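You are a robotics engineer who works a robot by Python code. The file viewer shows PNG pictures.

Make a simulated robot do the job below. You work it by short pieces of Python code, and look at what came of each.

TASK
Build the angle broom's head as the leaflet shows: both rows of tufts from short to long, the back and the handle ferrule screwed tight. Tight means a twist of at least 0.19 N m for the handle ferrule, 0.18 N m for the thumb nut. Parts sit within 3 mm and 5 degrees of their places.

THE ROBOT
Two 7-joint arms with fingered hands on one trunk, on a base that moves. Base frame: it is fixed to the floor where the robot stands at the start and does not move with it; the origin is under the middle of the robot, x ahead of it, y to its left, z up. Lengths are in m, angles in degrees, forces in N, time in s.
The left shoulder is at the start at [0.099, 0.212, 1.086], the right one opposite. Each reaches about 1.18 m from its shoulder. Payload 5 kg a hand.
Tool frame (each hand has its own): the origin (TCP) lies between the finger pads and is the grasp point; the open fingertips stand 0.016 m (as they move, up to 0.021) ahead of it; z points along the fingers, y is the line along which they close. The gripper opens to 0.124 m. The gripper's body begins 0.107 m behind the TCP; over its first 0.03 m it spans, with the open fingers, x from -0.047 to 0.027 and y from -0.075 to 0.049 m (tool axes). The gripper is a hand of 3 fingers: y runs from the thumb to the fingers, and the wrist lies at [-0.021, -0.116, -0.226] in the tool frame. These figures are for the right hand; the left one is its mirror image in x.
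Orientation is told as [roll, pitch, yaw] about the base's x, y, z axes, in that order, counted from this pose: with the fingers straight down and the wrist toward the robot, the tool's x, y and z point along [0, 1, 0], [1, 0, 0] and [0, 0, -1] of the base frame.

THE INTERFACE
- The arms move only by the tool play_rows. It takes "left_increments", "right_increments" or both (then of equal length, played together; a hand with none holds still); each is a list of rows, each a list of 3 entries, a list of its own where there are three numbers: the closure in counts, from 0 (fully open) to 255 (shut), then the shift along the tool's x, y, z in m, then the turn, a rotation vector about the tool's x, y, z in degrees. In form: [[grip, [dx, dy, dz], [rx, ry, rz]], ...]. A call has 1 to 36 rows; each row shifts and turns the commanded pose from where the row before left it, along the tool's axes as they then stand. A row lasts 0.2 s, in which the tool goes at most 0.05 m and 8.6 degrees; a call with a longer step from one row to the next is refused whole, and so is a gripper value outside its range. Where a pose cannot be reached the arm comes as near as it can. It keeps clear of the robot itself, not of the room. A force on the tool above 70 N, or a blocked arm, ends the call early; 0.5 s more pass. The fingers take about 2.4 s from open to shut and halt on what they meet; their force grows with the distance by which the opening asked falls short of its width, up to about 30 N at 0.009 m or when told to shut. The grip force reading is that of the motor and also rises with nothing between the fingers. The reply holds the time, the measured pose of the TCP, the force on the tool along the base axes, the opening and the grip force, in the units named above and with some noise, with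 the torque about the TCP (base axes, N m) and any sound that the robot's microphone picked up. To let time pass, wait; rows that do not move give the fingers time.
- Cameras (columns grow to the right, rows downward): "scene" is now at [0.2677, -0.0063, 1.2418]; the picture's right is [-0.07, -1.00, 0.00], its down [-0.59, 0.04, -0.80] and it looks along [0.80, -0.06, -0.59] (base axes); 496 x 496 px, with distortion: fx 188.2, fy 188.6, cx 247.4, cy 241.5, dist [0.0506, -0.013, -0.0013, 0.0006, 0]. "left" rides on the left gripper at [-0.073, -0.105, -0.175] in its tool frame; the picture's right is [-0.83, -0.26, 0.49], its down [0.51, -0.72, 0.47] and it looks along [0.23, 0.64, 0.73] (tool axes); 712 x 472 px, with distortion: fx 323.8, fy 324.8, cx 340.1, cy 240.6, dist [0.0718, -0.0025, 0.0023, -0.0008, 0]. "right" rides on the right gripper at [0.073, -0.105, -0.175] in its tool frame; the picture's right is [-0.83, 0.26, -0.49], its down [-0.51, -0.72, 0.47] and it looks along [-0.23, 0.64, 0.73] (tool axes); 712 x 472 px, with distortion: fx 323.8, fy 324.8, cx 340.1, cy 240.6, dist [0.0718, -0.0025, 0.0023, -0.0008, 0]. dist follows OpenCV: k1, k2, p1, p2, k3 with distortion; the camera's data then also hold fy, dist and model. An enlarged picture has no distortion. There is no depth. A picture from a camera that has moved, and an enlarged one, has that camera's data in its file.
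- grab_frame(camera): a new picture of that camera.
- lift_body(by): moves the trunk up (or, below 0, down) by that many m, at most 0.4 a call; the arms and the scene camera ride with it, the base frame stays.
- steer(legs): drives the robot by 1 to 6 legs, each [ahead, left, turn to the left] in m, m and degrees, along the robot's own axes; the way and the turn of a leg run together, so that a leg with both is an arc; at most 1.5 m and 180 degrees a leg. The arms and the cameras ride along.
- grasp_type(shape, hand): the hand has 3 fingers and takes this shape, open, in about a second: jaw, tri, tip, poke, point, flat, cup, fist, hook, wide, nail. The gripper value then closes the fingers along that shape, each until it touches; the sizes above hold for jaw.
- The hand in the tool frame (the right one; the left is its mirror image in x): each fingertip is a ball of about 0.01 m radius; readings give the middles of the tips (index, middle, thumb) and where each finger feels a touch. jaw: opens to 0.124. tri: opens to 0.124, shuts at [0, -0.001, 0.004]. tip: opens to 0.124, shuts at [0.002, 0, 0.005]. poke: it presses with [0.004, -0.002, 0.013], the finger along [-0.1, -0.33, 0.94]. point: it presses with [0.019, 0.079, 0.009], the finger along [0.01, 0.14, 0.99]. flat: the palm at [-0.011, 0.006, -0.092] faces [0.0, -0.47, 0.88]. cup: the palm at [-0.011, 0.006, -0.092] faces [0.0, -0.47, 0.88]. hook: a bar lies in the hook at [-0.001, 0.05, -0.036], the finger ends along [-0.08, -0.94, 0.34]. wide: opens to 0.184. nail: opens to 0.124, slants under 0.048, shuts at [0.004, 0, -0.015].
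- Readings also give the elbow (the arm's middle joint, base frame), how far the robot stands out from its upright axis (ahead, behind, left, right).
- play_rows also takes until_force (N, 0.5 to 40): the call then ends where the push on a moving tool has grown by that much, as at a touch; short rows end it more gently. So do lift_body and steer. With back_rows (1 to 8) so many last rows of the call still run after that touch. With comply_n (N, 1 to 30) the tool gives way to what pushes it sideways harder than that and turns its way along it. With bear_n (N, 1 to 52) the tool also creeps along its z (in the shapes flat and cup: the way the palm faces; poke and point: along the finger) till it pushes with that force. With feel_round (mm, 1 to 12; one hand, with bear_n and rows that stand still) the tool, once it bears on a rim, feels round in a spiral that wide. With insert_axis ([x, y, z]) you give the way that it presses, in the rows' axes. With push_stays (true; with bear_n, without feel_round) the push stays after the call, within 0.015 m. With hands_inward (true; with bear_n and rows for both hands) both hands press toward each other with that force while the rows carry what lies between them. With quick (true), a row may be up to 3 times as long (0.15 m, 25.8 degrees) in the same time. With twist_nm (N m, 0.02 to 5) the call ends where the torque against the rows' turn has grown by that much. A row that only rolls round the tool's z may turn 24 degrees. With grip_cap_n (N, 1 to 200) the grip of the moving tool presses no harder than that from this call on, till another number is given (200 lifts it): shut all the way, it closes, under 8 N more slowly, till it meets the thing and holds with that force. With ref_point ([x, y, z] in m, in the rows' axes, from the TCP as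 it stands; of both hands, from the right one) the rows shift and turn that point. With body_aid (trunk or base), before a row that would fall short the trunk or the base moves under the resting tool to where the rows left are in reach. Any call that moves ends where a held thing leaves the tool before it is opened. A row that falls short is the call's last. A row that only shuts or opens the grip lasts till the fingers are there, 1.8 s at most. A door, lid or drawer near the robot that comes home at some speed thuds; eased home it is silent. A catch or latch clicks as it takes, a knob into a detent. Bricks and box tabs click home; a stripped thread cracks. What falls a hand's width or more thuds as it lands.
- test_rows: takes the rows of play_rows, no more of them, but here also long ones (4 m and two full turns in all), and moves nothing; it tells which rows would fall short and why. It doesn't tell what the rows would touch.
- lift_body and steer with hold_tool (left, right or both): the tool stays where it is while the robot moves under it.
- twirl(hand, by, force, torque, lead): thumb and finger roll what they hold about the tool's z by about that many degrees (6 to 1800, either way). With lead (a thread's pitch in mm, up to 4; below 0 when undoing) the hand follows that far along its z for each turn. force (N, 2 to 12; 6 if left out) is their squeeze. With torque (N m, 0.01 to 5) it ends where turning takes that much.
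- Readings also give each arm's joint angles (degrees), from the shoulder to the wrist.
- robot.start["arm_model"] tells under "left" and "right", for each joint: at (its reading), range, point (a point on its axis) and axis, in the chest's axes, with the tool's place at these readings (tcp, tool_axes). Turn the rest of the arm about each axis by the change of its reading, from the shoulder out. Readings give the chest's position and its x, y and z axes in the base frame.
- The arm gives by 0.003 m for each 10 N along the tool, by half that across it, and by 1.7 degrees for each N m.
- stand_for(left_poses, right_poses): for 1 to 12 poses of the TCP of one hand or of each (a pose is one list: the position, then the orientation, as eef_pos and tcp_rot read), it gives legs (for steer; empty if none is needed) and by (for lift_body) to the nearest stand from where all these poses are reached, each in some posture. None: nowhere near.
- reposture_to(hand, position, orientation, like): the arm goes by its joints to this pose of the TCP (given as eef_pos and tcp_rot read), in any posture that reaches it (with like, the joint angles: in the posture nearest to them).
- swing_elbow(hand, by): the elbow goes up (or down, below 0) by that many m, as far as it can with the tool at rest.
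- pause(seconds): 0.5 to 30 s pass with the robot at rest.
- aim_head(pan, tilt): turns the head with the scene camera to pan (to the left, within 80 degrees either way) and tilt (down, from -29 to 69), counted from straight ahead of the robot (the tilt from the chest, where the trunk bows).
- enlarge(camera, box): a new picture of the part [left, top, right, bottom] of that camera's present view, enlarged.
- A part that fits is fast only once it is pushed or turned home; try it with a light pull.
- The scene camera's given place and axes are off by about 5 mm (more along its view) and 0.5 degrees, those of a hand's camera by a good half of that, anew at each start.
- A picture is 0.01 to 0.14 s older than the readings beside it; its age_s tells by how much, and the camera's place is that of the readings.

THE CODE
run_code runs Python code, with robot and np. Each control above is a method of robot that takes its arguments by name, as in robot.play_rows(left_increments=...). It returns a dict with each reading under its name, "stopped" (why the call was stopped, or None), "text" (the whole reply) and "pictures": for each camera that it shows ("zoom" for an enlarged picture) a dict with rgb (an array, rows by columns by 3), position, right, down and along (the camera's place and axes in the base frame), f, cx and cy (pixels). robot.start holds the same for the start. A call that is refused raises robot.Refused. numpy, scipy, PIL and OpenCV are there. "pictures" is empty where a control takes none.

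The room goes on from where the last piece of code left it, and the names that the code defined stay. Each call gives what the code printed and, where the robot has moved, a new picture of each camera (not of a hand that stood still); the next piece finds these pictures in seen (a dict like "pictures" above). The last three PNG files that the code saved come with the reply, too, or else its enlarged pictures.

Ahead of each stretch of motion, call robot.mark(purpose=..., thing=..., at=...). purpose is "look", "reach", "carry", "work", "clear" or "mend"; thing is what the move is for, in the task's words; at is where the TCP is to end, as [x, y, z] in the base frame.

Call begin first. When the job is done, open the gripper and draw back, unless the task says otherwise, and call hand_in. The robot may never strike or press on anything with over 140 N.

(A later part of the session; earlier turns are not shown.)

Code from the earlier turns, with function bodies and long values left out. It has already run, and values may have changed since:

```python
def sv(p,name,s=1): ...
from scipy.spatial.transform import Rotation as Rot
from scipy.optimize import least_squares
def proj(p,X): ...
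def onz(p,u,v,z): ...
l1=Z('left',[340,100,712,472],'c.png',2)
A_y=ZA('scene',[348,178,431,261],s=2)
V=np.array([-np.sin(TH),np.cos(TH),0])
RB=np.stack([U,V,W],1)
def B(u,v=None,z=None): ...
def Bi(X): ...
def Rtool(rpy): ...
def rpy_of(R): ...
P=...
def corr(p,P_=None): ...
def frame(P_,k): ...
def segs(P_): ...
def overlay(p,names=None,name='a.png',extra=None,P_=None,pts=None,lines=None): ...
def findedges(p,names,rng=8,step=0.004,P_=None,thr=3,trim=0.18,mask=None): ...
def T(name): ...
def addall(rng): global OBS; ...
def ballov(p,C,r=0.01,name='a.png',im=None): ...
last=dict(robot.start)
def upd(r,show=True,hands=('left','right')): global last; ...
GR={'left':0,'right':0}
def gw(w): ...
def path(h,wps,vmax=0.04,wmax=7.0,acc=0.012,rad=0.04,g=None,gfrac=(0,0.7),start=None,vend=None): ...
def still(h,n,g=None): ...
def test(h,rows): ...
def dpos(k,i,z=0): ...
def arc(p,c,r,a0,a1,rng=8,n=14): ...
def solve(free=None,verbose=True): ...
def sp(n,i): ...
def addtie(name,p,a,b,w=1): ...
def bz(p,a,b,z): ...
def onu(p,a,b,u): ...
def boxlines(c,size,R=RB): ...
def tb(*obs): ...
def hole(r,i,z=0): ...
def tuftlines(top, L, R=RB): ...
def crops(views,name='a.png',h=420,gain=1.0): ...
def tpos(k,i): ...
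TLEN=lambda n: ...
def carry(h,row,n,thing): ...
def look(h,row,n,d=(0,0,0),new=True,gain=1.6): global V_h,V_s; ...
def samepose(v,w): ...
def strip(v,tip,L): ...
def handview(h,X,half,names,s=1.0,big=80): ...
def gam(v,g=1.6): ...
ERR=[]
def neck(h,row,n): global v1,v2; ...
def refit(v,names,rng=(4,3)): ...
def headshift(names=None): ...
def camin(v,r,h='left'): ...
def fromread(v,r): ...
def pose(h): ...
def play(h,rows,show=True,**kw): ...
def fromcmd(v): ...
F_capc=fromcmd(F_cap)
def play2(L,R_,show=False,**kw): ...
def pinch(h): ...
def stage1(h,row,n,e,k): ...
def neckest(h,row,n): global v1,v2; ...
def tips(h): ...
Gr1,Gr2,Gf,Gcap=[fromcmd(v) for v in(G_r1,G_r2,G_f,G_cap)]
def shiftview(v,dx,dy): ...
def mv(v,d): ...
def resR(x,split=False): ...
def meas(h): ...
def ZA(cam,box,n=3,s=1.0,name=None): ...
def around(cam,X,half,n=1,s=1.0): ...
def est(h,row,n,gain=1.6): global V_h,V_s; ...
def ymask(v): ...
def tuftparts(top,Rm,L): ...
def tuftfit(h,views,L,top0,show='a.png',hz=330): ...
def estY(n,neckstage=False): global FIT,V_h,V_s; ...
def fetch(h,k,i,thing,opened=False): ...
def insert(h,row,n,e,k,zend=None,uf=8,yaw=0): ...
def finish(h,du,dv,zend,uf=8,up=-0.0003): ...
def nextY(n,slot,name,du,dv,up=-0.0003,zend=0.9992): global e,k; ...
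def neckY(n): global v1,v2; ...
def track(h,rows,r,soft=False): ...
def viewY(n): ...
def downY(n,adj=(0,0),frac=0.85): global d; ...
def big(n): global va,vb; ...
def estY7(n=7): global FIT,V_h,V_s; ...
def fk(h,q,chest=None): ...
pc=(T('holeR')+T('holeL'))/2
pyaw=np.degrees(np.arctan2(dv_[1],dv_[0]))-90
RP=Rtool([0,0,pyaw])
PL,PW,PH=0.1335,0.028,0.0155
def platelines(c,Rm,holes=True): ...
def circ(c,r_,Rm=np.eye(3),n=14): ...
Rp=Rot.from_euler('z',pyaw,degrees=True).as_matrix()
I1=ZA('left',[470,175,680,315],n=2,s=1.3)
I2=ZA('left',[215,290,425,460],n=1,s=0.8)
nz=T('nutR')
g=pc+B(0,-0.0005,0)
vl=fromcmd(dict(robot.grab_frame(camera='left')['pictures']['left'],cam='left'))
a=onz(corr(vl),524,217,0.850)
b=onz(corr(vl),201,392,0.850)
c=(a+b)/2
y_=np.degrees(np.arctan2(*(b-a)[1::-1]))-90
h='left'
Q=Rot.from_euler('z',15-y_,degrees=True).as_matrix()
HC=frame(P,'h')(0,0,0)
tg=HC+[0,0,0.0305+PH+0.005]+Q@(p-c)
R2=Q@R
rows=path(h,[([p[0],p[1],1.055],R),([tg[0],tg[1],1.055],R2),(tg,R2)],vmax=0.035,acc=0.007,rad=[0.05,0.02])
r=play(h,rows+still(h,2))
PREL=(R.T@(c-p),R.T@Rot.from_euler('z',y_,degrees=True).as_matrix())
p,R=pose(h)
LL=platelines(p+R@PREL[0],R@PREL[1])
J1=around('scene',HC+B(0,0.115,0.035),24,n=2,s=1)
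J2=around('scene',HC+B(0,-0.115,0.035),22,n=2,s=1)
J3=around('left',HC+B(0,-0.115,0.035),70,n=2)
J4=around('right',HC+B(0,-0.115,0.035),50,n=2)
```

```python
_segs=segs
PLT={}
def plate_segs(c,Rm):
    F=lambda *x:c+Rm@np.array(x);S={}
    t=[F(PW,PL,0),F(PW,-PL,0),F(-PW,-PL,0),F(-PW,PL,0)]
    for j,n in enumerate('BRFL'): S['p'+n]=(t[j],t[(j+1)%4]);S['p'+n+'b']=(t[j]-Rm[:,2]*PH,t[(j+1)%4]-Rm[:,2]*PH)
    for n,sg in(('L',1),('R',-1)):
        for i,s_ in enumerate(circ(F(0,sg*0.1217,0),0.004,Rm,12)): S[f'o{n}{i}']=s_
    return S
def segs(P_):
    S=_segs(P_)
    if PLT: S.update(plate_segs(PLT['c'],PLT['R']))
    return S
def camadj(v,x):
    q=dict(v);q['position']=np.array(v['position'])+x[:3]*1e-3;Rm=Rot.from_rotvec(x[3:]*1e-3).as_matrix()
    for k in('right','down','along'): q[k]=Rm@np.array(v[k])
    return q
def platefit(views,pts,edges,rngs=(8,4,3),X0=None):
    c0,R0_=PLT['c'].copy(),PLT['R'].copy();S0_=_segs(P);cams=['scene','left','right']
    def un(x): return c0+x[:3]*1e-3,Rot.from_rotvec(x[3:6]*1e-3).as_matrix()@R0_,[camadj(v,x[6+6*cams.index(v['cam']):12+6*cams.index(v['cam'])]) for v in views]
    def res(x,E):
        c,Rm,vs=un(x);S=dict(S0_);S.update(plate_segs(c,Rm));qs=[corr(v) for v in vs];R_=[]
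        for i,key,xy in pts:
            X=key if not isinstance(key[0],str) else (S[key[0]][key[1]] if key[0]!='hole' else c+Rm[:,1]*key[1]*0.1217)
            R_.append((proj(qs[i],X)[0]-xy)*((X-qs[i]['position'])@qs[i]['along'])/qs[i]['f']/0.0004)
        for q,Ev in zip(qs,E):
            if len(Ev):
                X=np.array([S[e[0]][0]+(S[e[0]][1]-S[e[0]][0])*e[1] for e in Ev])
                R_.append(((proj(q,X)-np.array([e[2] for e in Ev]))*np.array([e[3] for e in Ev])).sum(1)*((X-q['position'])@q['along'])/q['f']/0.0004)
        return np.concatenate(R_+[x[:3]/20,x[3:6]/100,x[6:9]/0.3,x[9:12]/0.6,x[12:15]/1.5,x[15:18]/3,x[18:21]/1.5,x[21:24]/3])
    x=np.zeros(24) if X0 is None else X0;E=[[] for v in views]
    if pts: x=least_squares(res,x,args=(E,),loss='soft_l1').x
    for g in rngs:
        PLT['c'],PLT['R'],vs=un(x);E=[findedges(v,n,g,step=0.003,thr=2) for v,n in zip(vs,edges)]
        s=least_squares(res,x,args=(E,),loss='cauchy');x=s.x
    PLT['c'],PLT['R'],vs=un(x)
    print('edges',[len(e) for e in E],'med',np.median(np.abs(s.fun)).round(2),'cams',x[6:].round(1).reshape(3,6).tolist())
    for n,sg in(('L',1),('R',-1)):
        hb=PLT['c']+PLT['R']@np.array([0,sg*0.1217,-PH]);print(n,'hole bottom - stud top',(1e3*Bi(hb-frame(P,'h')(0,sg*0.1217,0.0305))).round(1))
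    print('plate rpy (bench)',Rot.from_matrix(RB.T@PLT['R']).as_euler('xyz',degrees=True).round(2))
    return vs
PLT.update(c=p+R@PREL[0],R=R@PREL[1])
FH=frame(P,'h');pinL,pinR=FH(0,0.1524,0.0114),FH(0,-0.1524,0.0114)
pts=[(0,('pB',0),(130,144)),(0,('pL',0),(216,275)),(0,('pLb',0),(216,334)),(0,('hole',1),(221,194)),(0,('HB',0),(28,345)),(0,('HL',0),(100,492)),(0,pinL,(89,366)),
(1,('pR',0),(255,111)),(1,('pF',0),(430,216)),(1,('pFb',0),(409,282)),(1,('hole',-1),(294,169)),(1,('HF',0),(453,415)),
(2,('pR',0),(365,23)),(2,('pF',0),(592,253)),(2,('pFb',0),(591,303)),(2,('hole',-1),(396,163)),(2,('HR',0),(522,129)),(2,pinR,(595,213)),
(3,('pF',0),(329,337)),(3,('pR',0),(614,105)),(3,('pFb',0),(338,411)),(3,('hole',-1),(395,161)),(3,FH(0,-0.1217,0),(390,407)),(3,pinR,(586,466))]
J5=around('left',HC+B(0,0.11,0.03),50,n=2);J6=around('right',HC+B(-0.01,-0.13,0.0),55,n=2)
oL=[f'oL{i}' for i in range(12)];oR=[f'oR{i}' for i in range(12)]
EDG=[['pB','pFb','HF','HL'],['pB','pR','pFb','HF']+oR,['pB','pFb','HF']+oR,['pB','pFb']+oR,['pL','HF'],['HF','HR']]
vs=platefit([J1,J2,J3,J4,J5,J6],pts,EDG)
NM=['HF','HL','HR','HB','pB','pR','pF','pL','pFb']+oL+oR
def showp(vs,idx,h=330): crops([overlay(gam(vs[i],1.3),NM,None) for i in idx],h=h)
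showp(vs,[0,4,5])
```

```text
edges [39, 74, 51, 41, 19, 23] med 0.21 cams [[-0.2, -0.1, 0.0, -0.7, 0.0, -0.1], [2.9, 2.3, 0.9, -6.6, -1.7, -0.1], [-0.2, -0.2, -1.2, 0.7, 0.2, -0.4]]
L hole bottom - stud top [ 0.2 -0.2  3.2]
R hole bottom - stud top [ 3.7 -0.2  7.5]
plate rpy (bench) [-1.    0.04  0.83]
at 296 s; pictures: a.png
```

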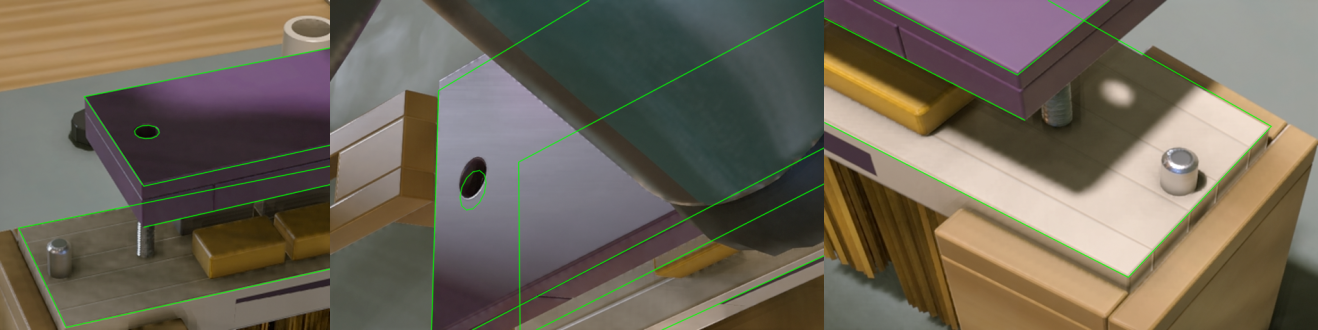

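```python
pts2=pts+[(4,('hole',1),(207,256)),(4,('pB',0),(158,117))]*3
EDG[4]=['pL','pB','pFb']+oL
vs=platefit([J1,J2,J3,J4,J5,J6],pts2,EDG)
showp(vs,[0,4,2],300)
```

```text
edges [39, 74, 51, 42, 56, 23] med 0.21 cams [[-0.1, -0.1, -0.0, -0.8, 0.1, -0.0], [2.6, 1.3, 1.3, -7.4, -1.1, 11.1], [-0.5, -0.1, -1.0, 0.4, -0.4, -0.2]]
L hole bottom - stud top [-0.2 -0.1  3.4]
R hole bottom - stud top [ 3.6 -0.1  7.5]
plate rpy (bench) [-0.95  0.12  0.9 ]
at 296 s; pictures: a.png
```

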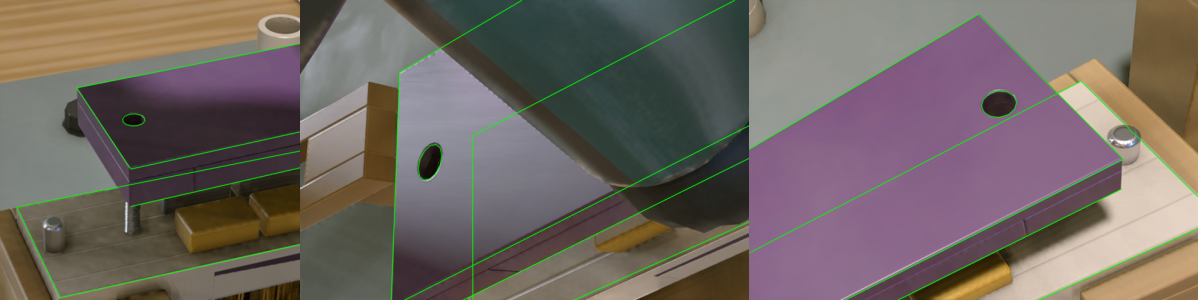

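```python
J7=ZA('left',[90,345,280,472],n=2,s=1.0);J8=ZA('left',[560,70,712,290],n=2,s=1.2)
xl=np.array([2.6,1.3,1.3,-7.4,-1.1,11.1])
sv(np.hstack([overlay(gam(camadj(J7,xl),1.3),['HF','HL','dB','dR','dF','pFb','pL'],None),overlay(gam(camadj(J8,xl),1.3),['HF','HR','HB','yB','yL','yF'],None)[:475,250:700]]),'a.png')
```

```text
at 296 s; pictures: a.png
```

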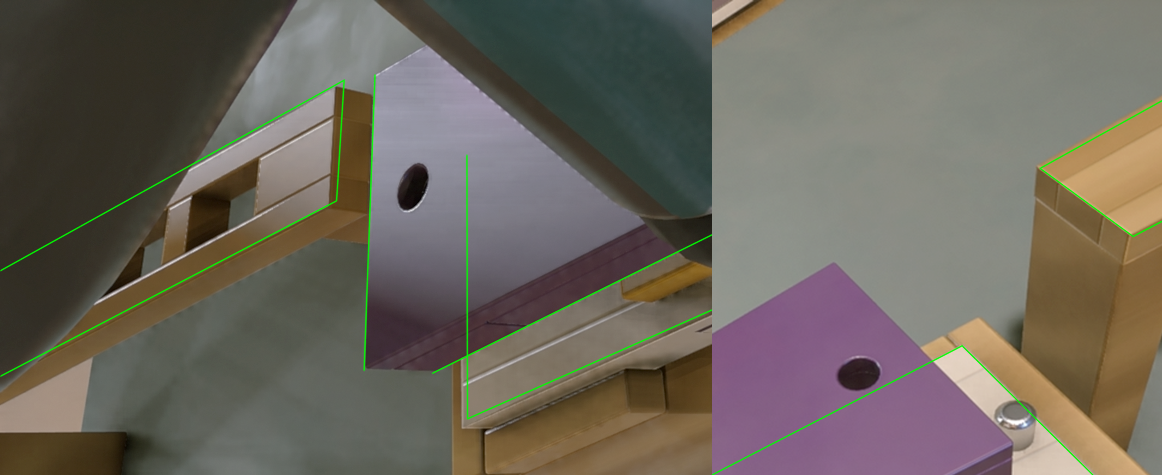

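```python
pts3=pts2+[(6,('HL',0),(463,428)),(6,('dB',1),(336,86)),(6,('dF',0),(330,206))]*3+[(7,('yL',1),(1036-712+250,166)),(7,('HR',0),(962-712+250,347))]
VW=[J1,J2,J3,J4,J5,J6,J7,J8];EDG2=EDG+[['dB','dR','HF'],['yB','yL','HR']]
vs=platefit(VW,pts3,EDG2,rngs=(5,3))
crops([overlay(gam(vs[0],1.3),NM,None)[100:,:400],overlay(gam(vs[6],1.3),['HF','HL','dB','dR','dF','pFb','pL','pB']+oL,None)[:,250:],overlay(gam(vs[2],1.3),NM,None)[:,250:]],h=330)
```

```text
edges [39, 75, 51, 42, 56, 6, 20, 32] med 0.29 cams [[0.0, -0.1, -0.1, -0.4, 0.2, -0.0], [3.9, 2.8, 1.1, -11.8, 3.6, 5.1], [-0.6, -0.2, -0.9, -0.4, -0.9, -0.4]]
L hole bottom - stud top [ 1.5 -0.3  2.2]
R hole bottom - stud top [ 3.8 -0.2  7.1]
plate rpy (bench) [-1.18  0.18  0.53]
at 296 s; pictures: a.png
```

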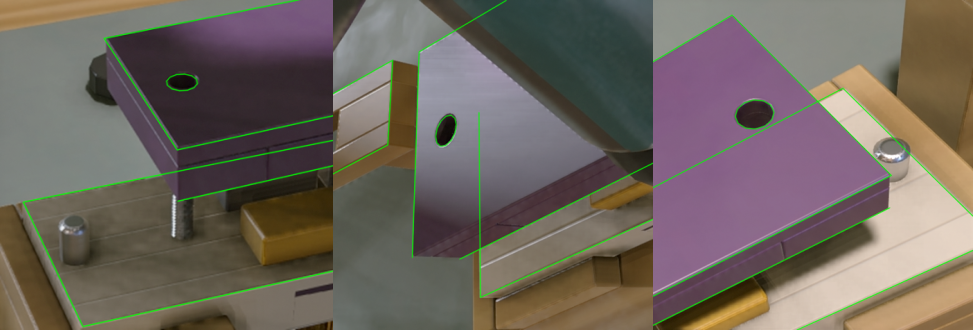

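```python
def plate_move(zgap,level=1.0):
    h='left';p,R=pose(h);Q=Rot.from_rotvec(Rot.from_matrix(RB@PLT['R'].T).as_rotvec()*level).as_matrix()
    c2=HC+[0,0,0.0305+PH+zgap];tg=c2+Q@(p-PLT['c'])
    r=play(h,path(h,[(tg,Q@R)],vmax=0.004,acc=0.002,wmax=1.0)+still(h,2),show=False,until_force=4);print(ERR[-1],r['stopped'],Bi(r['left_wrist_force']).round(1),r['left_tcp_rot'],rpy_of(pose(h)[1]))
    PLT.update(c=c2,R=Q@PLT['R'])
def plate_look(X0):
    global vs,VW
    z=PLT['c'][2]-HC[2]-0.015
    VW=[around('scene',HC+B(0,0.115,z),24,n=2),around('scene',HC+B(0,-0.115,z),22,n=2),around('left',HC+B(0,-0.115,z),70,n=2),around('right',HC+B(0,-0.115,z),50,n=2),around('left',HC+B(0,0.11,z),50,n=2),around('right',HC+B(-0.01,-0.13,0.0),55,n=2),ZA('left',[90,345,280,472],n=2),ZA('left',[560,70,712,290],n=2,s=1.2)]
    E=[list(e) for e in EDG2];E[6]=['dB','dR','HF','HL'];E[2]=E[2]+['pR']
    vs=platefit(VW,[],E,rngs=(10,6,3),X0=X0)
    crops([overlay(gam(vs[0],1.3),NM,None)[100:,:400],overlay(gam(vs[6],1.3),['HF','HL','dB','dR','dF','pFb','pL','pB']+oL,None)[:,250:],overlay(gam(vs[2],1.3),NM,None)[:,250:],overlay(gam(vs[3],1.3),NM,None)[:,200:650]],h=300)
plate_move(0.002)
X0=np.r_[np.zeros(6),[0.0,-0.1,-0.1,-0.4,0.2,0],[3.9,2.8,1.1,-11.8,3.6,5.1],[-0.6,-0.2,-0.9,-0.4,-0.9,-0.4]]
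plate_look(X0)
```

```text
(297.0, 'l', (1.2, 0.7, -0.1)) None [-0.4  0.  -1. ] [1.1, -0.1, 15.4] [ 1.1751 -0.1856 15.1454]
edges [39, 75, 69, 43, 54, 23, 24, 31] med 0.18 cams [[-0.1, -0.1, -0.1, -1.2, 0.2, 0.0], [3.1, 3.2, 0.8, -7.9, -0.9, 4.4], [-0.7, -0.1, -0.4, 0.0, -0.5, 0.1]]
L hole bottom - stud top [-1.6  1.2  3.6]
R hole bottom - stud top [2.  1.2 1.4]
plate rpy (bench) [ 0.5  -0.18  0.85]
at 297 s; pictures: scene, a.png
```

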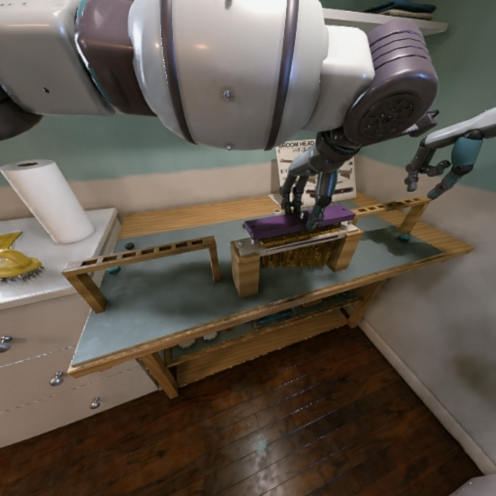

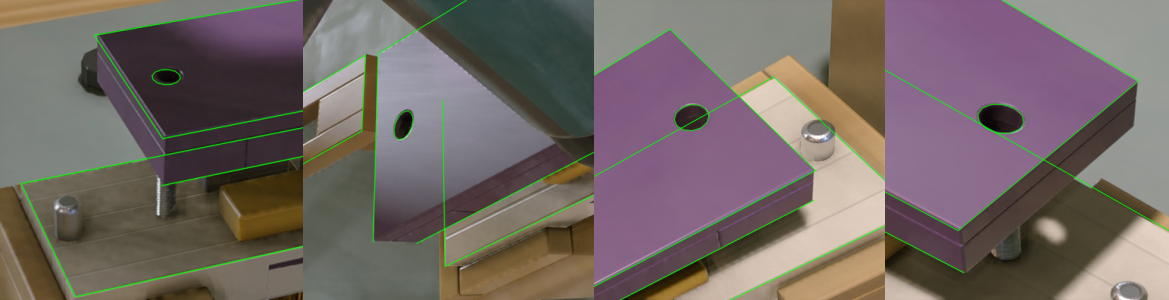

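```python
def plate_step(du,dv,dz,dyaw,droll=0,uf=4):
    h='left';p,R=pose(h);Q=Rot.from_rotvec(B(np.radians(droll),0,np.radians(dyaw))).as_matrix()
    c2=PLT['c']+B(du,dv,dz)*1e-3;tg=c2+Q@(p-PLT['c'])
    r=play(h,path(h,[(tg,Q@R)],vmax=0.004,acc=0.002,wmax=1.0)+still(h,2),show=False,until_force=uf);print(ERR[-1],r['stopped'],Bi(r['left_wrist_force']).round(1),'M',Bi(r['left_moment']).round(2),r['left_tcp_rot'],rpy_of(pose(h)[1]))
    PLT.update(c=PLT['c']+(c2-PLT['c'])+(pose(h)[0]-tg),R=Q@PLT['R']);return r
plate_step(-0.3,-1.2,-0.3,-0.8)
X0[12:18]=[3.1,3.2,0.8,-7.9,-0.9,4.4]
plate_look(X0)
```

```text
(298.2, 'l', (1.9, 0.0, -0.9)) None [ 0.8 -0.8 -2. ] M [ 0.01 -0.    0.04] [1.0, -0.1, 14.5] [ 1.1751 -0.1856 14.3454]
edges [39, 76, 67, 40, 56, 23, 25, 32] med 0.19 cams [[0.0, -0.1, -0.1, -0.8, 0.1, 0.1], [3.3, 2.7, 0.5, -7.9, -0.6, 4.4], [-0.5, 0.1, -1.1, -0.3, -0.5, 0.2]]
L hole bottom - stud top [ 0.7 -0.2  4.1]
R hole bottom - stud top [-0.9 -0.2 -0.7]
plate rpy (bench) [ 1.12 -0.12 -0.38]
at 298 s; pictures: scene, a.png
```

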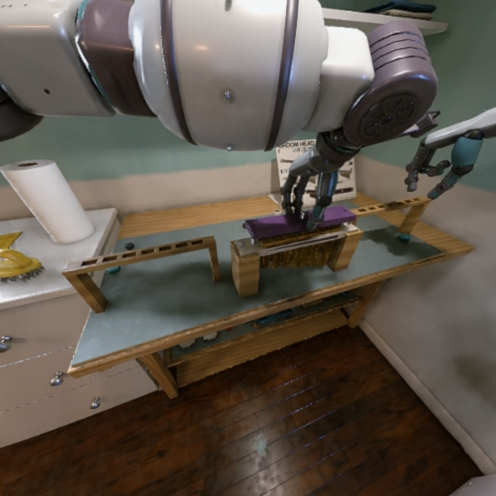

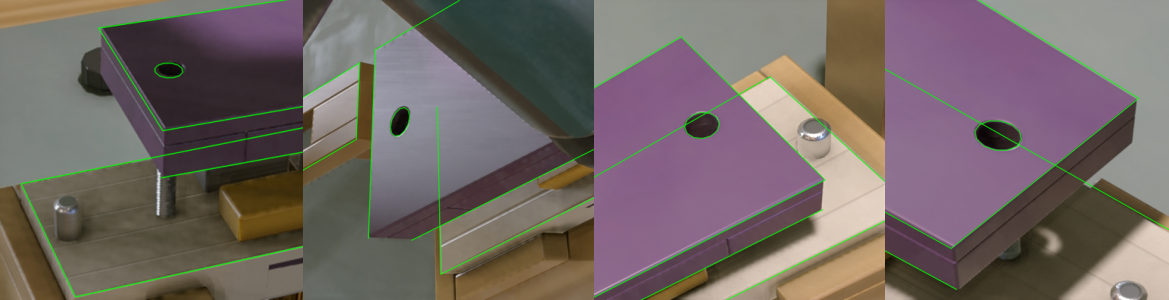

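```python
r=plate_step(0.1,0.1,-5.0,0.15,-0.7,uf=3)
plate_look(X0)
```

```text
(299.4, 'l', (2.3, -1.4, 1.2)) None [ 0.9  0.3 -1.5] M [-0.01 -0.01  0.  ] [0.5, 0.0, 14.6] [ 0.4752 -0.1927 14.4977]
edges [37, 79, 69, 43, 55, 23, 26, 30] med 0.19 cams [[0.1, -0.2, -0.1, -0.2, -0.0, -0.0], [3.8, 2.0, 0.9, -4.9, 3.1, 1.4], [-0.7, -0.1, -0.7, -0.0, -0.5, -0.0]]
L hole bottom - stud top [ 0.8 -0.8 -1.5]
R hole bottom - stud top [-0.9 -0.7 -4.2]
plate rpy (bench) [ 0.65  0.19 -0.4 ]
at 299 s; pictures: scene, left, a.png
```

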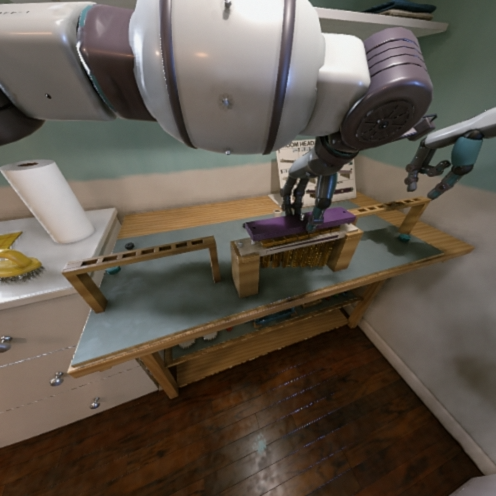

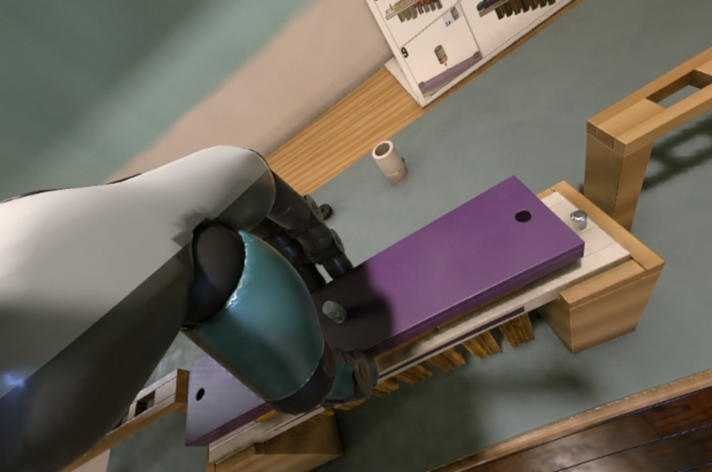

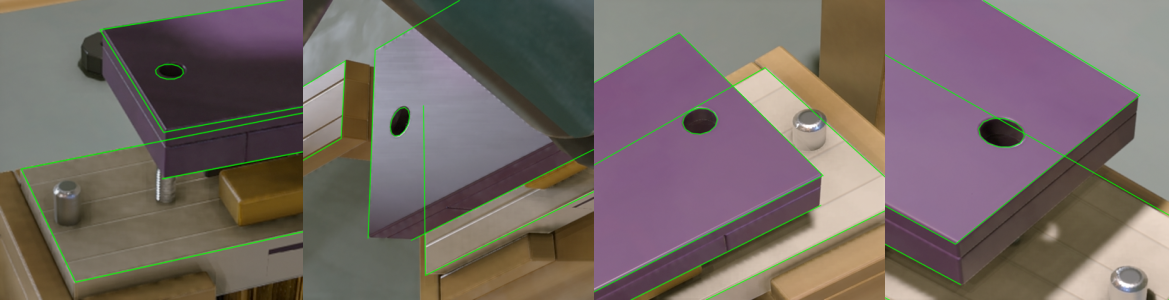

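```python
h='left';p,R=pose(h);Q=Rot.from_rotvec(B(np.radians(-0.5),0,np.radians(0.15))).as_matrix()
a=PLT['c']+B(0.0001,0.0006,-0.003)+Q@(p-PLT['c']);b=a-[0,0,0.0262]
r=play(h,path(h,[(a,Q@R),(b,Q@R)],vmax=0.004,acc=0.002,wmax=1.0,rad=0.001)+still(h,2),show=False,until_force=5)
print(ERR[-1],r['stopped'],Bi(r['left_wrist_force']).round(1),Bi(r['left_moment']).round(2),Bi(pose(h)[0]-p))
PLT.update(c=PLT['c']+pose(h)[0]-p,R=Q@PLT['R'])
crops([gam(around('scene',HC+B(0,0.115,0.01),24),1.3),gam(around('scene',HC+B(0,-0.115,0.01),22),1.3),gam(around('right',HC+B(0,-0.125,0.01),45),1.3)],h=330)
```

```text
(302.0, 'l', (1.9, -1.3, 4.6)) None [ 0.4 -0.1  2.6] [-0.01 -0.02  0.01] [ 0.0001  0.0006 -0.0292]
at 302 s; pictures: scene, left, a.png
```

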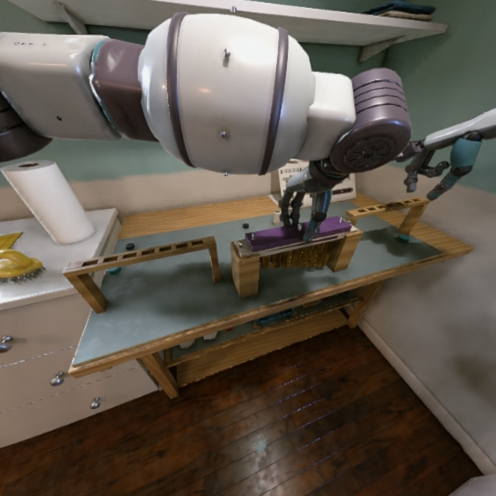

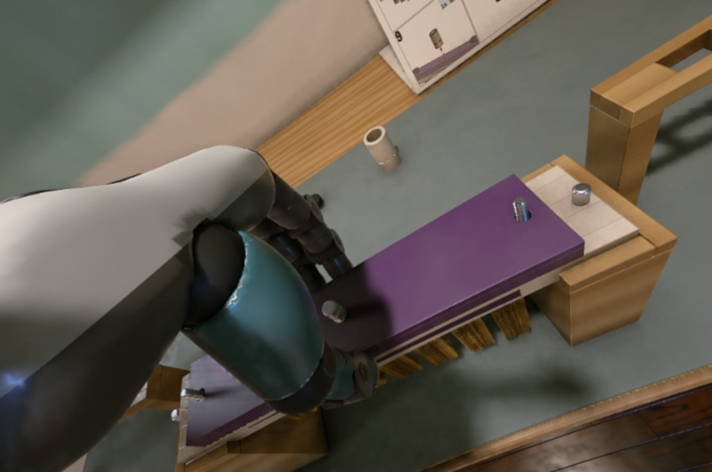

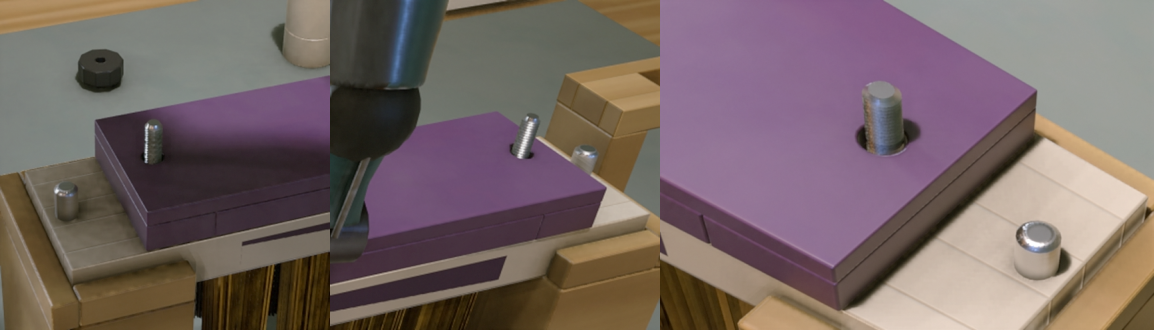

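```python
PLT['c'][2]+=0.003
plate_look(X0);print('top over head mm',(PLT['c'][2]-HC[2])*1e3)
K1=around('right',HC+B(-0.02,-0.13,0.005),22,n=2);sv(gam(K1,1.4),'b.png')
```

```text
edges [39, 70, 66, 35, 29, 23, 22, 26] med 0.26 cams [[-0.0, -0.2, 0.0, -0.1, -0.0, -0.2], [2.8, 3.2, 1.9, -7.8, -0.1, 0.5], [-0.6, -0.1, -0.4, 0.0, 0.3, 0.1]]
L hole bottom - stud top [ -1.    0.6 -29.1]
R hole bottom - stud top [ -1.    0.6 -29.5]
plate rpy (bench) [ 0.1   0.05 -0.  ]
top over head mm 16.731714432357325
at 302 s; pictures: a.png, b.png
```

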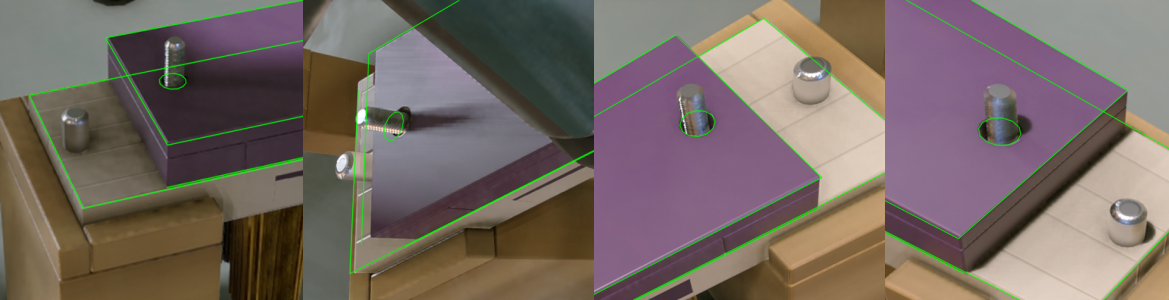

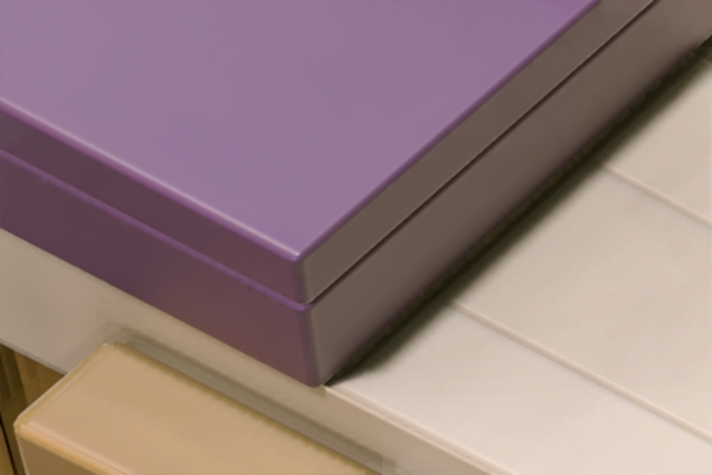

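```python
h='left';p,R=pose(h)
robot.mark(purpose='clear',thing='back',at=[p[0],p[1],1.05])
play(h,still(h,1,gw(0.078)),show=False);print(ERR[-1])
NUT1=T('nutR').copy();g=NUT1.copy();g[2]=0.890
RN=Rtool([0,0,18])
Lr=path(h,[([p[0],p[1],1.06],R),([g[0]-0.03,g[1]-0.005,1.045],RN),(g,RN)],vmax=0.035,acc=0.008,rad=[0.03,0.07])
CAPR=B(0.6125,-0.7835,0.8472)
RC=Rot.from_rotvec(V*np.radians(-15)).as_matrix()@Rtool([0,0,-75]);print('tool z (bench)',Bi(RC[:,2]),'x',Bi(RC[:,0]),'y',Bi(RC[:,1]))
gc=CAPR.copy();gc[2]=0.850;hov=gc-RC[:,2]*0.05
Rr=path('right',[(B(0.555,-0.7835,1.03),RC),(hov,RC)],vmax=0.03,wmax=7.5,acc=0.008,rad=0.04,g=gw(0.045))
print(len(Lr),len(Rr),robot.test_rows(left_increments=Lr+still('left',max(0,len(Rr)-len(Lr))),right_increments=Rr+still('right',max(0,len(Lr)-len(Rr)),gw(0.045)))['text'])
```

```text
(303.6, 'l', (0.5, 0.6, 1.3))
tool z (bench) [ 0.2588  0.     -0.9659] x [0.9659 0.     0.2588] y [-0. -1. -0.]
18 20 every row is in reach
left fingertips at the last pose, as now bent (base frame): [[0.965, -0.035, 0.885], [0.959, -0.011, 0.885], [0.869, -0.057, 0.887]]
right fingertips at the last pose, as now bent (base frame): [[0.789, -0.626, 0.894], [0.753, -0.608, 0.95], [0.775, -0.58, 0.895]]
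at 304 s; pictures: scene, left
```

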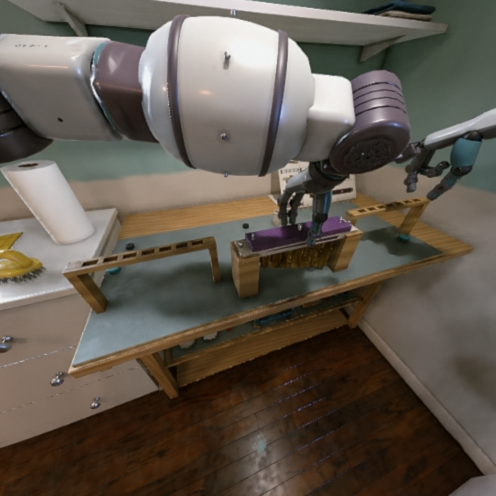

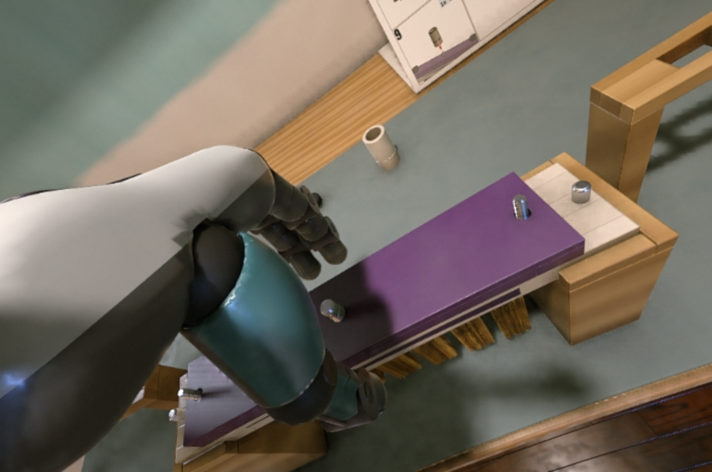

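```python
robot.mark(purpose='reach',thing='thumb nut',at=[NUT1[0],NUT1[1],0.85])
r=play2(Lr,Rr,True);print(ERR[-2:])
upd(robot.grasp_type(shape='tip',hand='left'),False);GR['left']=0;print(last['left_fingertips'])
N1=around('left',NUT1,35,n=2);N2=around('right',CAPR,45,n=2)
crops([overlay(gam(N1,1.4),[],None,lines=circ(NUT1,0.0133)+circ(NUT1,0.0032)),overlay(gam(N2,1.4),['ylegRf','yfootR','yF','yFb'],None,lines=circ(CAPR,0.0155)+circ(CAPR*[1,1,0]+[0,0,P['tz']],0.0155))],h=400)
```

```text
t 308.0 stopped: None
  >> left joints allow a turn about the tool's z of: [140.0, -90.0]
  >> right joints allow a turn about the tool's z of: [90.0, -250.0]
  left uvz [ 0.8763 -0.278   0.891 ] rot [-0.2, 0.4, 18.1] F [-0.8 -0.8  0.5] M [-0.034 -0.012 -0.01 ] w 0.0769 gf 0.1
    tips [[-0.0094, 0.0478, 0.0051], [0.0163, 0.049, 0.0055], [0.0007, -0.0499, 0.0025]] elb [0.624 0.156 1.158] q [134.8, 16.4, -100.7, 79.4, 63.3, -78.7, 85.6] {"left joints allow a turn about the tool's z of": [140.0, -90.0]}
  right uvz [ 0.5972 -0.7864  0.8972] rot [15.0, -0.3, -75.0] F [-0.1  0.5 -0.1] M [-0.034 -0.012  0.02 ] w 0.0428 gf 0.1
    tips [[0.0013, 0.0321, 0.0055], [-0.0135, -0.0033, -0.0571], [0.0, -0.034, 0.0034]] elb [ 0.08  -0.705  1.045] q [103.6, 73.1, -60.7, 99.6, 45.9, -90.9, 101.1] {"right joints allow a turn about the tool's z of": [90.0, -250.0]}
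[(308.0, 'l', (1.8, -0.3, 0.7)), (308.0, 'r', (-1.3, -0.3, -0.3))]
[[-0.0001, 0.0714, 0.0025], [0.013, -0.0035, -0.052], [-0.0002, -0.0721, 0.0018]]
at 309 s; pictures: scene, right, left, a.png
```

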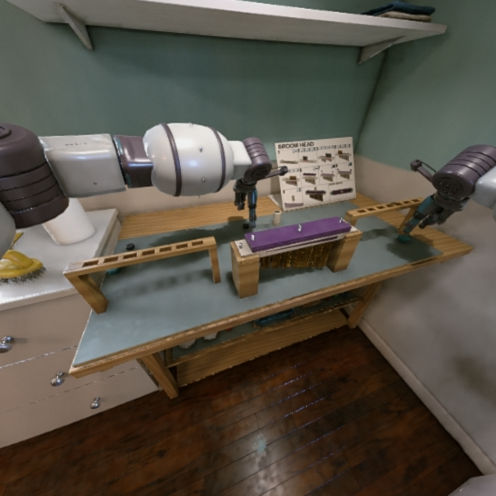

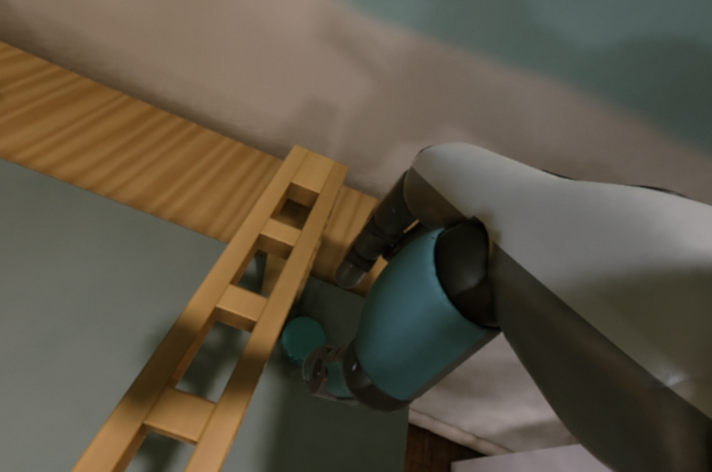

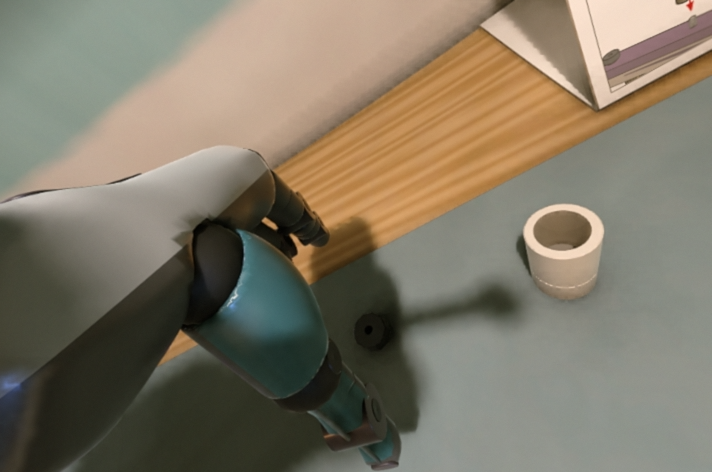

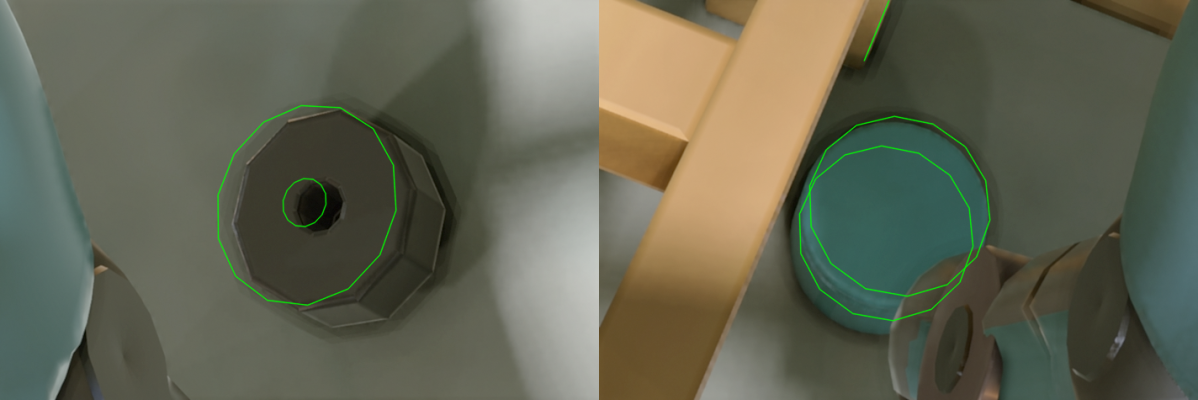

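```python
h='left';s_=N1['rgb'].shape[0]/400
n1=onz(corr(N1),320.5*s_,205.5*s_,0.8482);print(Bi(n1),Bi(NUT1))
g=n1-B(0.0,-0.001,0);g[2]=0.8505
p,R=pose(h)
rows=path(h,[(g+[0,0,0.012],RN),(g,RN)],vmax=0.006,acc=0.003,rad=0.006,g=gw(0.040),gfrac=(0,0.9));print(len(rows))
r=play(h,rows+still(h,1,gw(0.040)),show=False);print(ERR[-1],Bi(r['left_wrist_force']),r['left_fingertips'])
r=play(h,still(h,2,255),grip_cap_n=10)
crops([gam(around('left',n1,35),1.5),gam(around('scene',n1,14),1.5)],h=330)
```

```text
[ 0.8734 -0.2789  0.8482] [ 0.8748 -0.2769  0.8482]
9
(311.4, 'l', (0.6, 0.6, -1.8)) [-0.6452 -0.8624  0.    ] [[-0.0003, 0.029, 0.0053], [0.0127, -0.0051, -0.0577], [-0.0003, -0.0318, 0.0034]]
t 313.1 stopped: None
  >> left joints allow a turn about the tool's z of: [140.0, -90.0]
  left uvz [ 0.8737 -0.2781  0.8491] rot [-0.2, 0.4, 18.1] F [-0.7  0.2  0.8] M [-0.014  0.024 -0.02 ] w 0.0222 gf 10.3
    tips [[-0.002, 0.0195, 0.0043], [0.0126, -0.0048, -0.0656], [-0.0005, -0.0226, 0.0025]] elb [0.627 0.153 1.141] q [133.0, 16.2, -102.4, 79.8, 61.5, -77.0, 87.7] {'left_mean force': [-0.03, 0.11, 0.24], 'left_touch': [[0.0002, 0.0132, 0.0056], None, [0.0012, -0.0143, 0.0026]], "left joints allow a turn about the tool's z of": [140.0, -90.0]}
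at 313 s; pictures: scene, left, a.png
```

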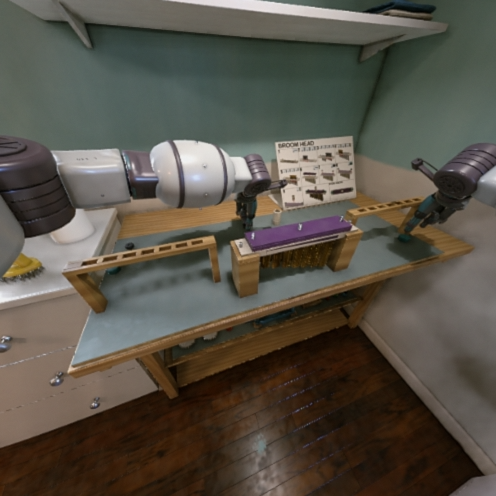

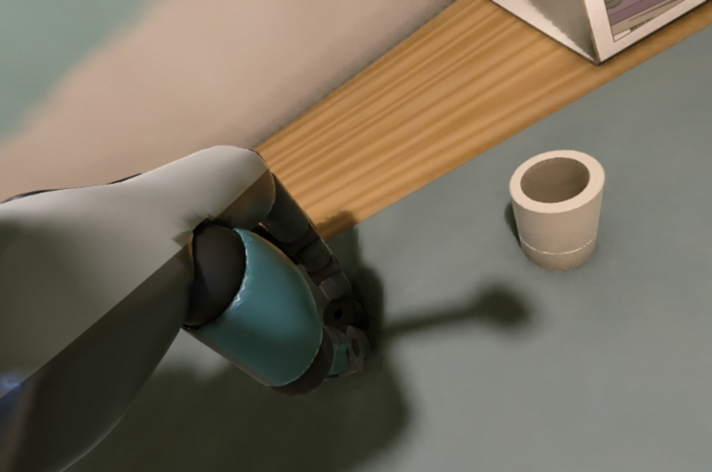

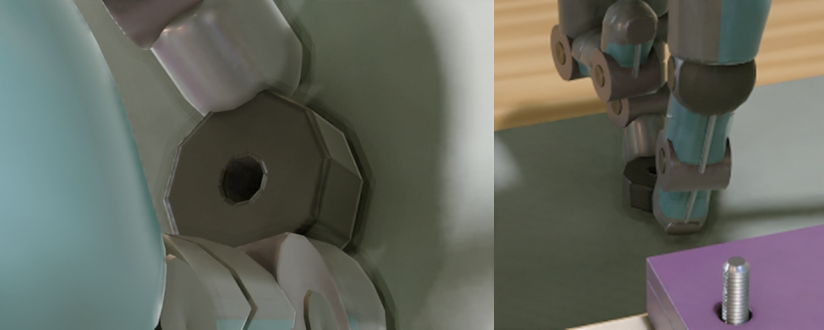

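```python
h='left';p,R=pose(h)
N3=around('left',n1,35,n=2);s_=N3['rgb'].shape[0]/330
c=onz(corr(N3),243*s_,179*s_,p[2]-0.0015);NREL=R.T@(c-p);print('nut top in tool',NREL)
studR=FH(0,-0.1217,0.0305);studL=FH(0,0.1217,0.0305)
tg=studR+[0,0,0.014+0.003]-R@NREL
robot.mark(purpose='carry',thing='thumb nut',at=list(tg-[0,0,0.004]))
rows=path(h,[([p[0],p[1],1.06],R),([tg[0],tg[1],1.06],R),(tg,R)],vmax=0.04,acc=0.008,rad=[0.07,0.025])
print(len(rows),test(h,rows)[:30])
r=play(h,rows+still(h,2));print(ERR[-1])
def nutlook(stud):
    global M1,M2,M3
    p,R=pose('left');c=p+R@NREL
    M1=around('left',c+B(0,-0.012,-0.01),45,n=2,s=1.3);M2=around('scene',stud+[0,0,0.002],13,n=3,s=1.3)
    LL=circ(c,0.0133)+circ(c,0.0032)+circ(c-[0,0,0.014],0.0133)
    SS=circ(stud,0.003)+circ(stud-[0,0,0.0138],0.004)+circ(pinR if Bi(stud)[1]<-0.33 else pinL,0.003)
    sv(overlay(gam(M1,1.6),['HF','HR','HB','HL','pB','pR','pF','pL'],None,lines=LL+SS),'a.png');sv(overlay(gam(M2,1.6),['HF','HR','HL','pR','pF','pL'],None,lines=LL+SS),'b.png')
nutlook(studR)
```

```text
nut top in tool [ 0.0002 -0.0016  0.0015]
19 every row is in reach
left fin
t 317.5 stopped: None
  >> left joints allow a turn about the tool's z of: [200.0, -70.0]
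  left uvz [ 0.5975 -0.4487  1.0232] rot [-0.2, 0.4, 18.1] F [-0.2 -1.1 -0.6] M [-0.041  0.001  0.03 ] w 0.0222 gf 9.4
    tips [[-0.002, 0.0195, 0.0043], [0.0132, -0.0029, -0.0707], [-0.0005, -0.0226, 0.0025]] elb [0.563 0.004 1.259] q [146.8, -3.4, -92.7, 87.6, 76.0, -98.3, 106.4] {'left_mean force': [-0.52, 0.28, -0.46], 'left_touch': [[0.0004, 0.0125, 0.0046], None, [0.0005, -0.0139, 0.0027]], "left joints allow a turn about the tool's z of": [200.0, -70.0]}
(317.5, 'l', (2.5, -1.1, 1.2))
at 318 s; pictures: scene, left, a.png, b.png
```

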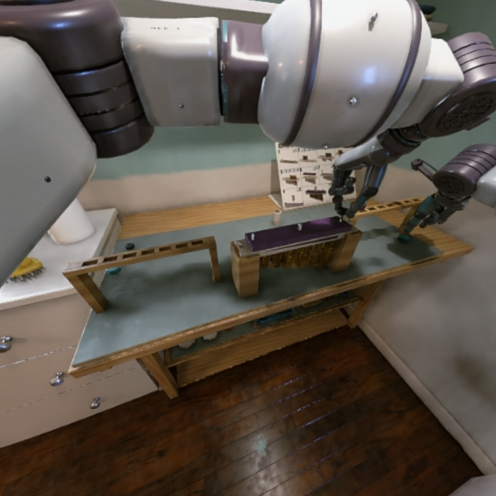

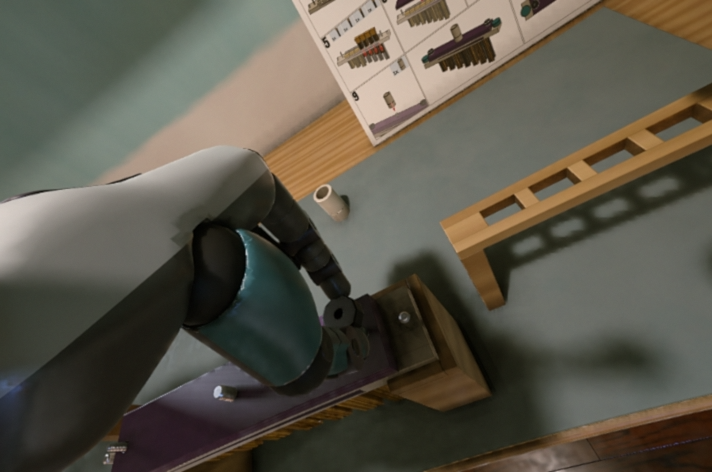

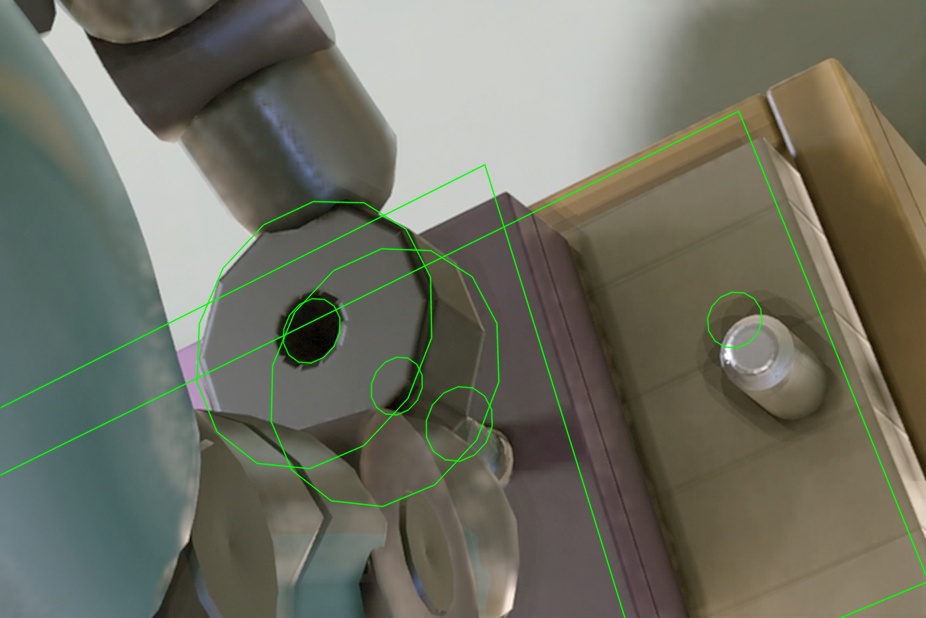

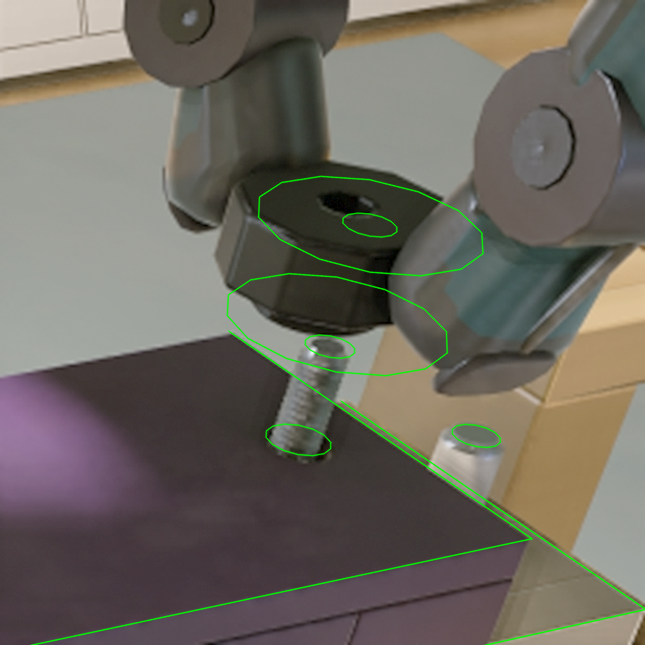

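```python
def tieview(v,obs):
    s=least_squares(lambda x:np.r_[np.concatenate([proj(corr(mv(v,x*1e-3)),X)[0]-xy for X,xy in obs]),x*0.3],np.zeros(3));print(v['cam'],'shift',Bi(s.x).round(1),'res',np.abs(s.fun[:-3]).max().round(1));return mv(v,s.x*1e-3)
m1=tieview(M1,[(pinR,(753,352)),(segs(P)['HR'][0],(765,138)),(segs(P)['pR'][0],(507,192))]);m2=tieview(M2,[(studR,(326,346)),(pinR,(470,436)),(segs(P)['pF'][0],(527,541))])
c,e_=tb((m1,311,330),(m2,346,203));print('nut top - stud top',((c-Bi(studR))*1e3).round(1),e_)
def nutmodel(x):
    Rm=Rot.from_rotvec([x[3],x[4],0]).as_matrix()@Rot.from_rotvec([0,0,x[5]]).as_matrix();c0=B(c)+x[:3]*1e-3
    a=np.arange(10)*np.pi/5;ring=np.stack([np.cos(a),np.sin(a),0*a],1)*x[6]*1e-3
    return c0,c0+ring@Rm.T,c0+(ring-[0,0,x[7]*1e-3])@Rm.T,Rm
ob=[(m1,1,[(340,205),(407,236),(429,301),(206,360),(219,283)]),(m1,2,[(485,328),(468,405)]),(m2,1,[(231,190),(243,218),(292,246)]),(m2,2,[(215,252),(226,281),(275,311),(338,323)])]
def rs(x):
    M=nutmodel(x);o=[proj(corr(m1),M[0])[0]-(311,330),proj(corr(m2),M[0])[0]-(346,203)]
    for v,k_,pp in ob:
        z=proj(corr(v),M[k_])
        for q in pp: d=z-q;o.append(d[np.argmin(np.linalg.norm(d,axis=1))])
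    return np.concatenate(o)
s=min((least_squares(rs,[0,0,0,0,0,a,13.2,10.5],loss='soft_l1',f_scale=3) for a in np.arange(0,0.63,0.1)),key=lambda s:s.cost)
c0,top_,bot_,Rm=nutmodel(s.x);print(s.x.round(3),np.abs(s.fun).max().round(1),'axis',Bi(Rm[:,2]),'bottom - stud top',(Bi(c0-Rm[:,2]*0.0145-studR)*1e3).round(1))
LL=[(r_[i],r_[(i+1)%10]) for r_ in(top_,bot_) for i in range(10)]+circ(c0-Rm[:,2]*0.0145,0.007,Rm)
crops([overlay(gam(m1,1.6),[],None,lines=LL)[150:520,150:560],overlay(gam(m2,1.6),[],None,lines=LL)[120:490,150:520]],h=370)
```

```text
left shift [3.3 0.7 2.1] res 5.2
scene shift [ 0.4 -1.2 -0.3] res 1.5
nut top - stud top [ 3.6  0.7 18.9] [0.2, 0.2]
[ 0.117  0.068 -0.571 -0.058 -0.035  0.363 12.939  9.578] 5.5 axis [-0.019   0.0649  0.9977] bottom - stud top [ 4.  -0.3  3.9]
at 318 s; pictures: a.png
```

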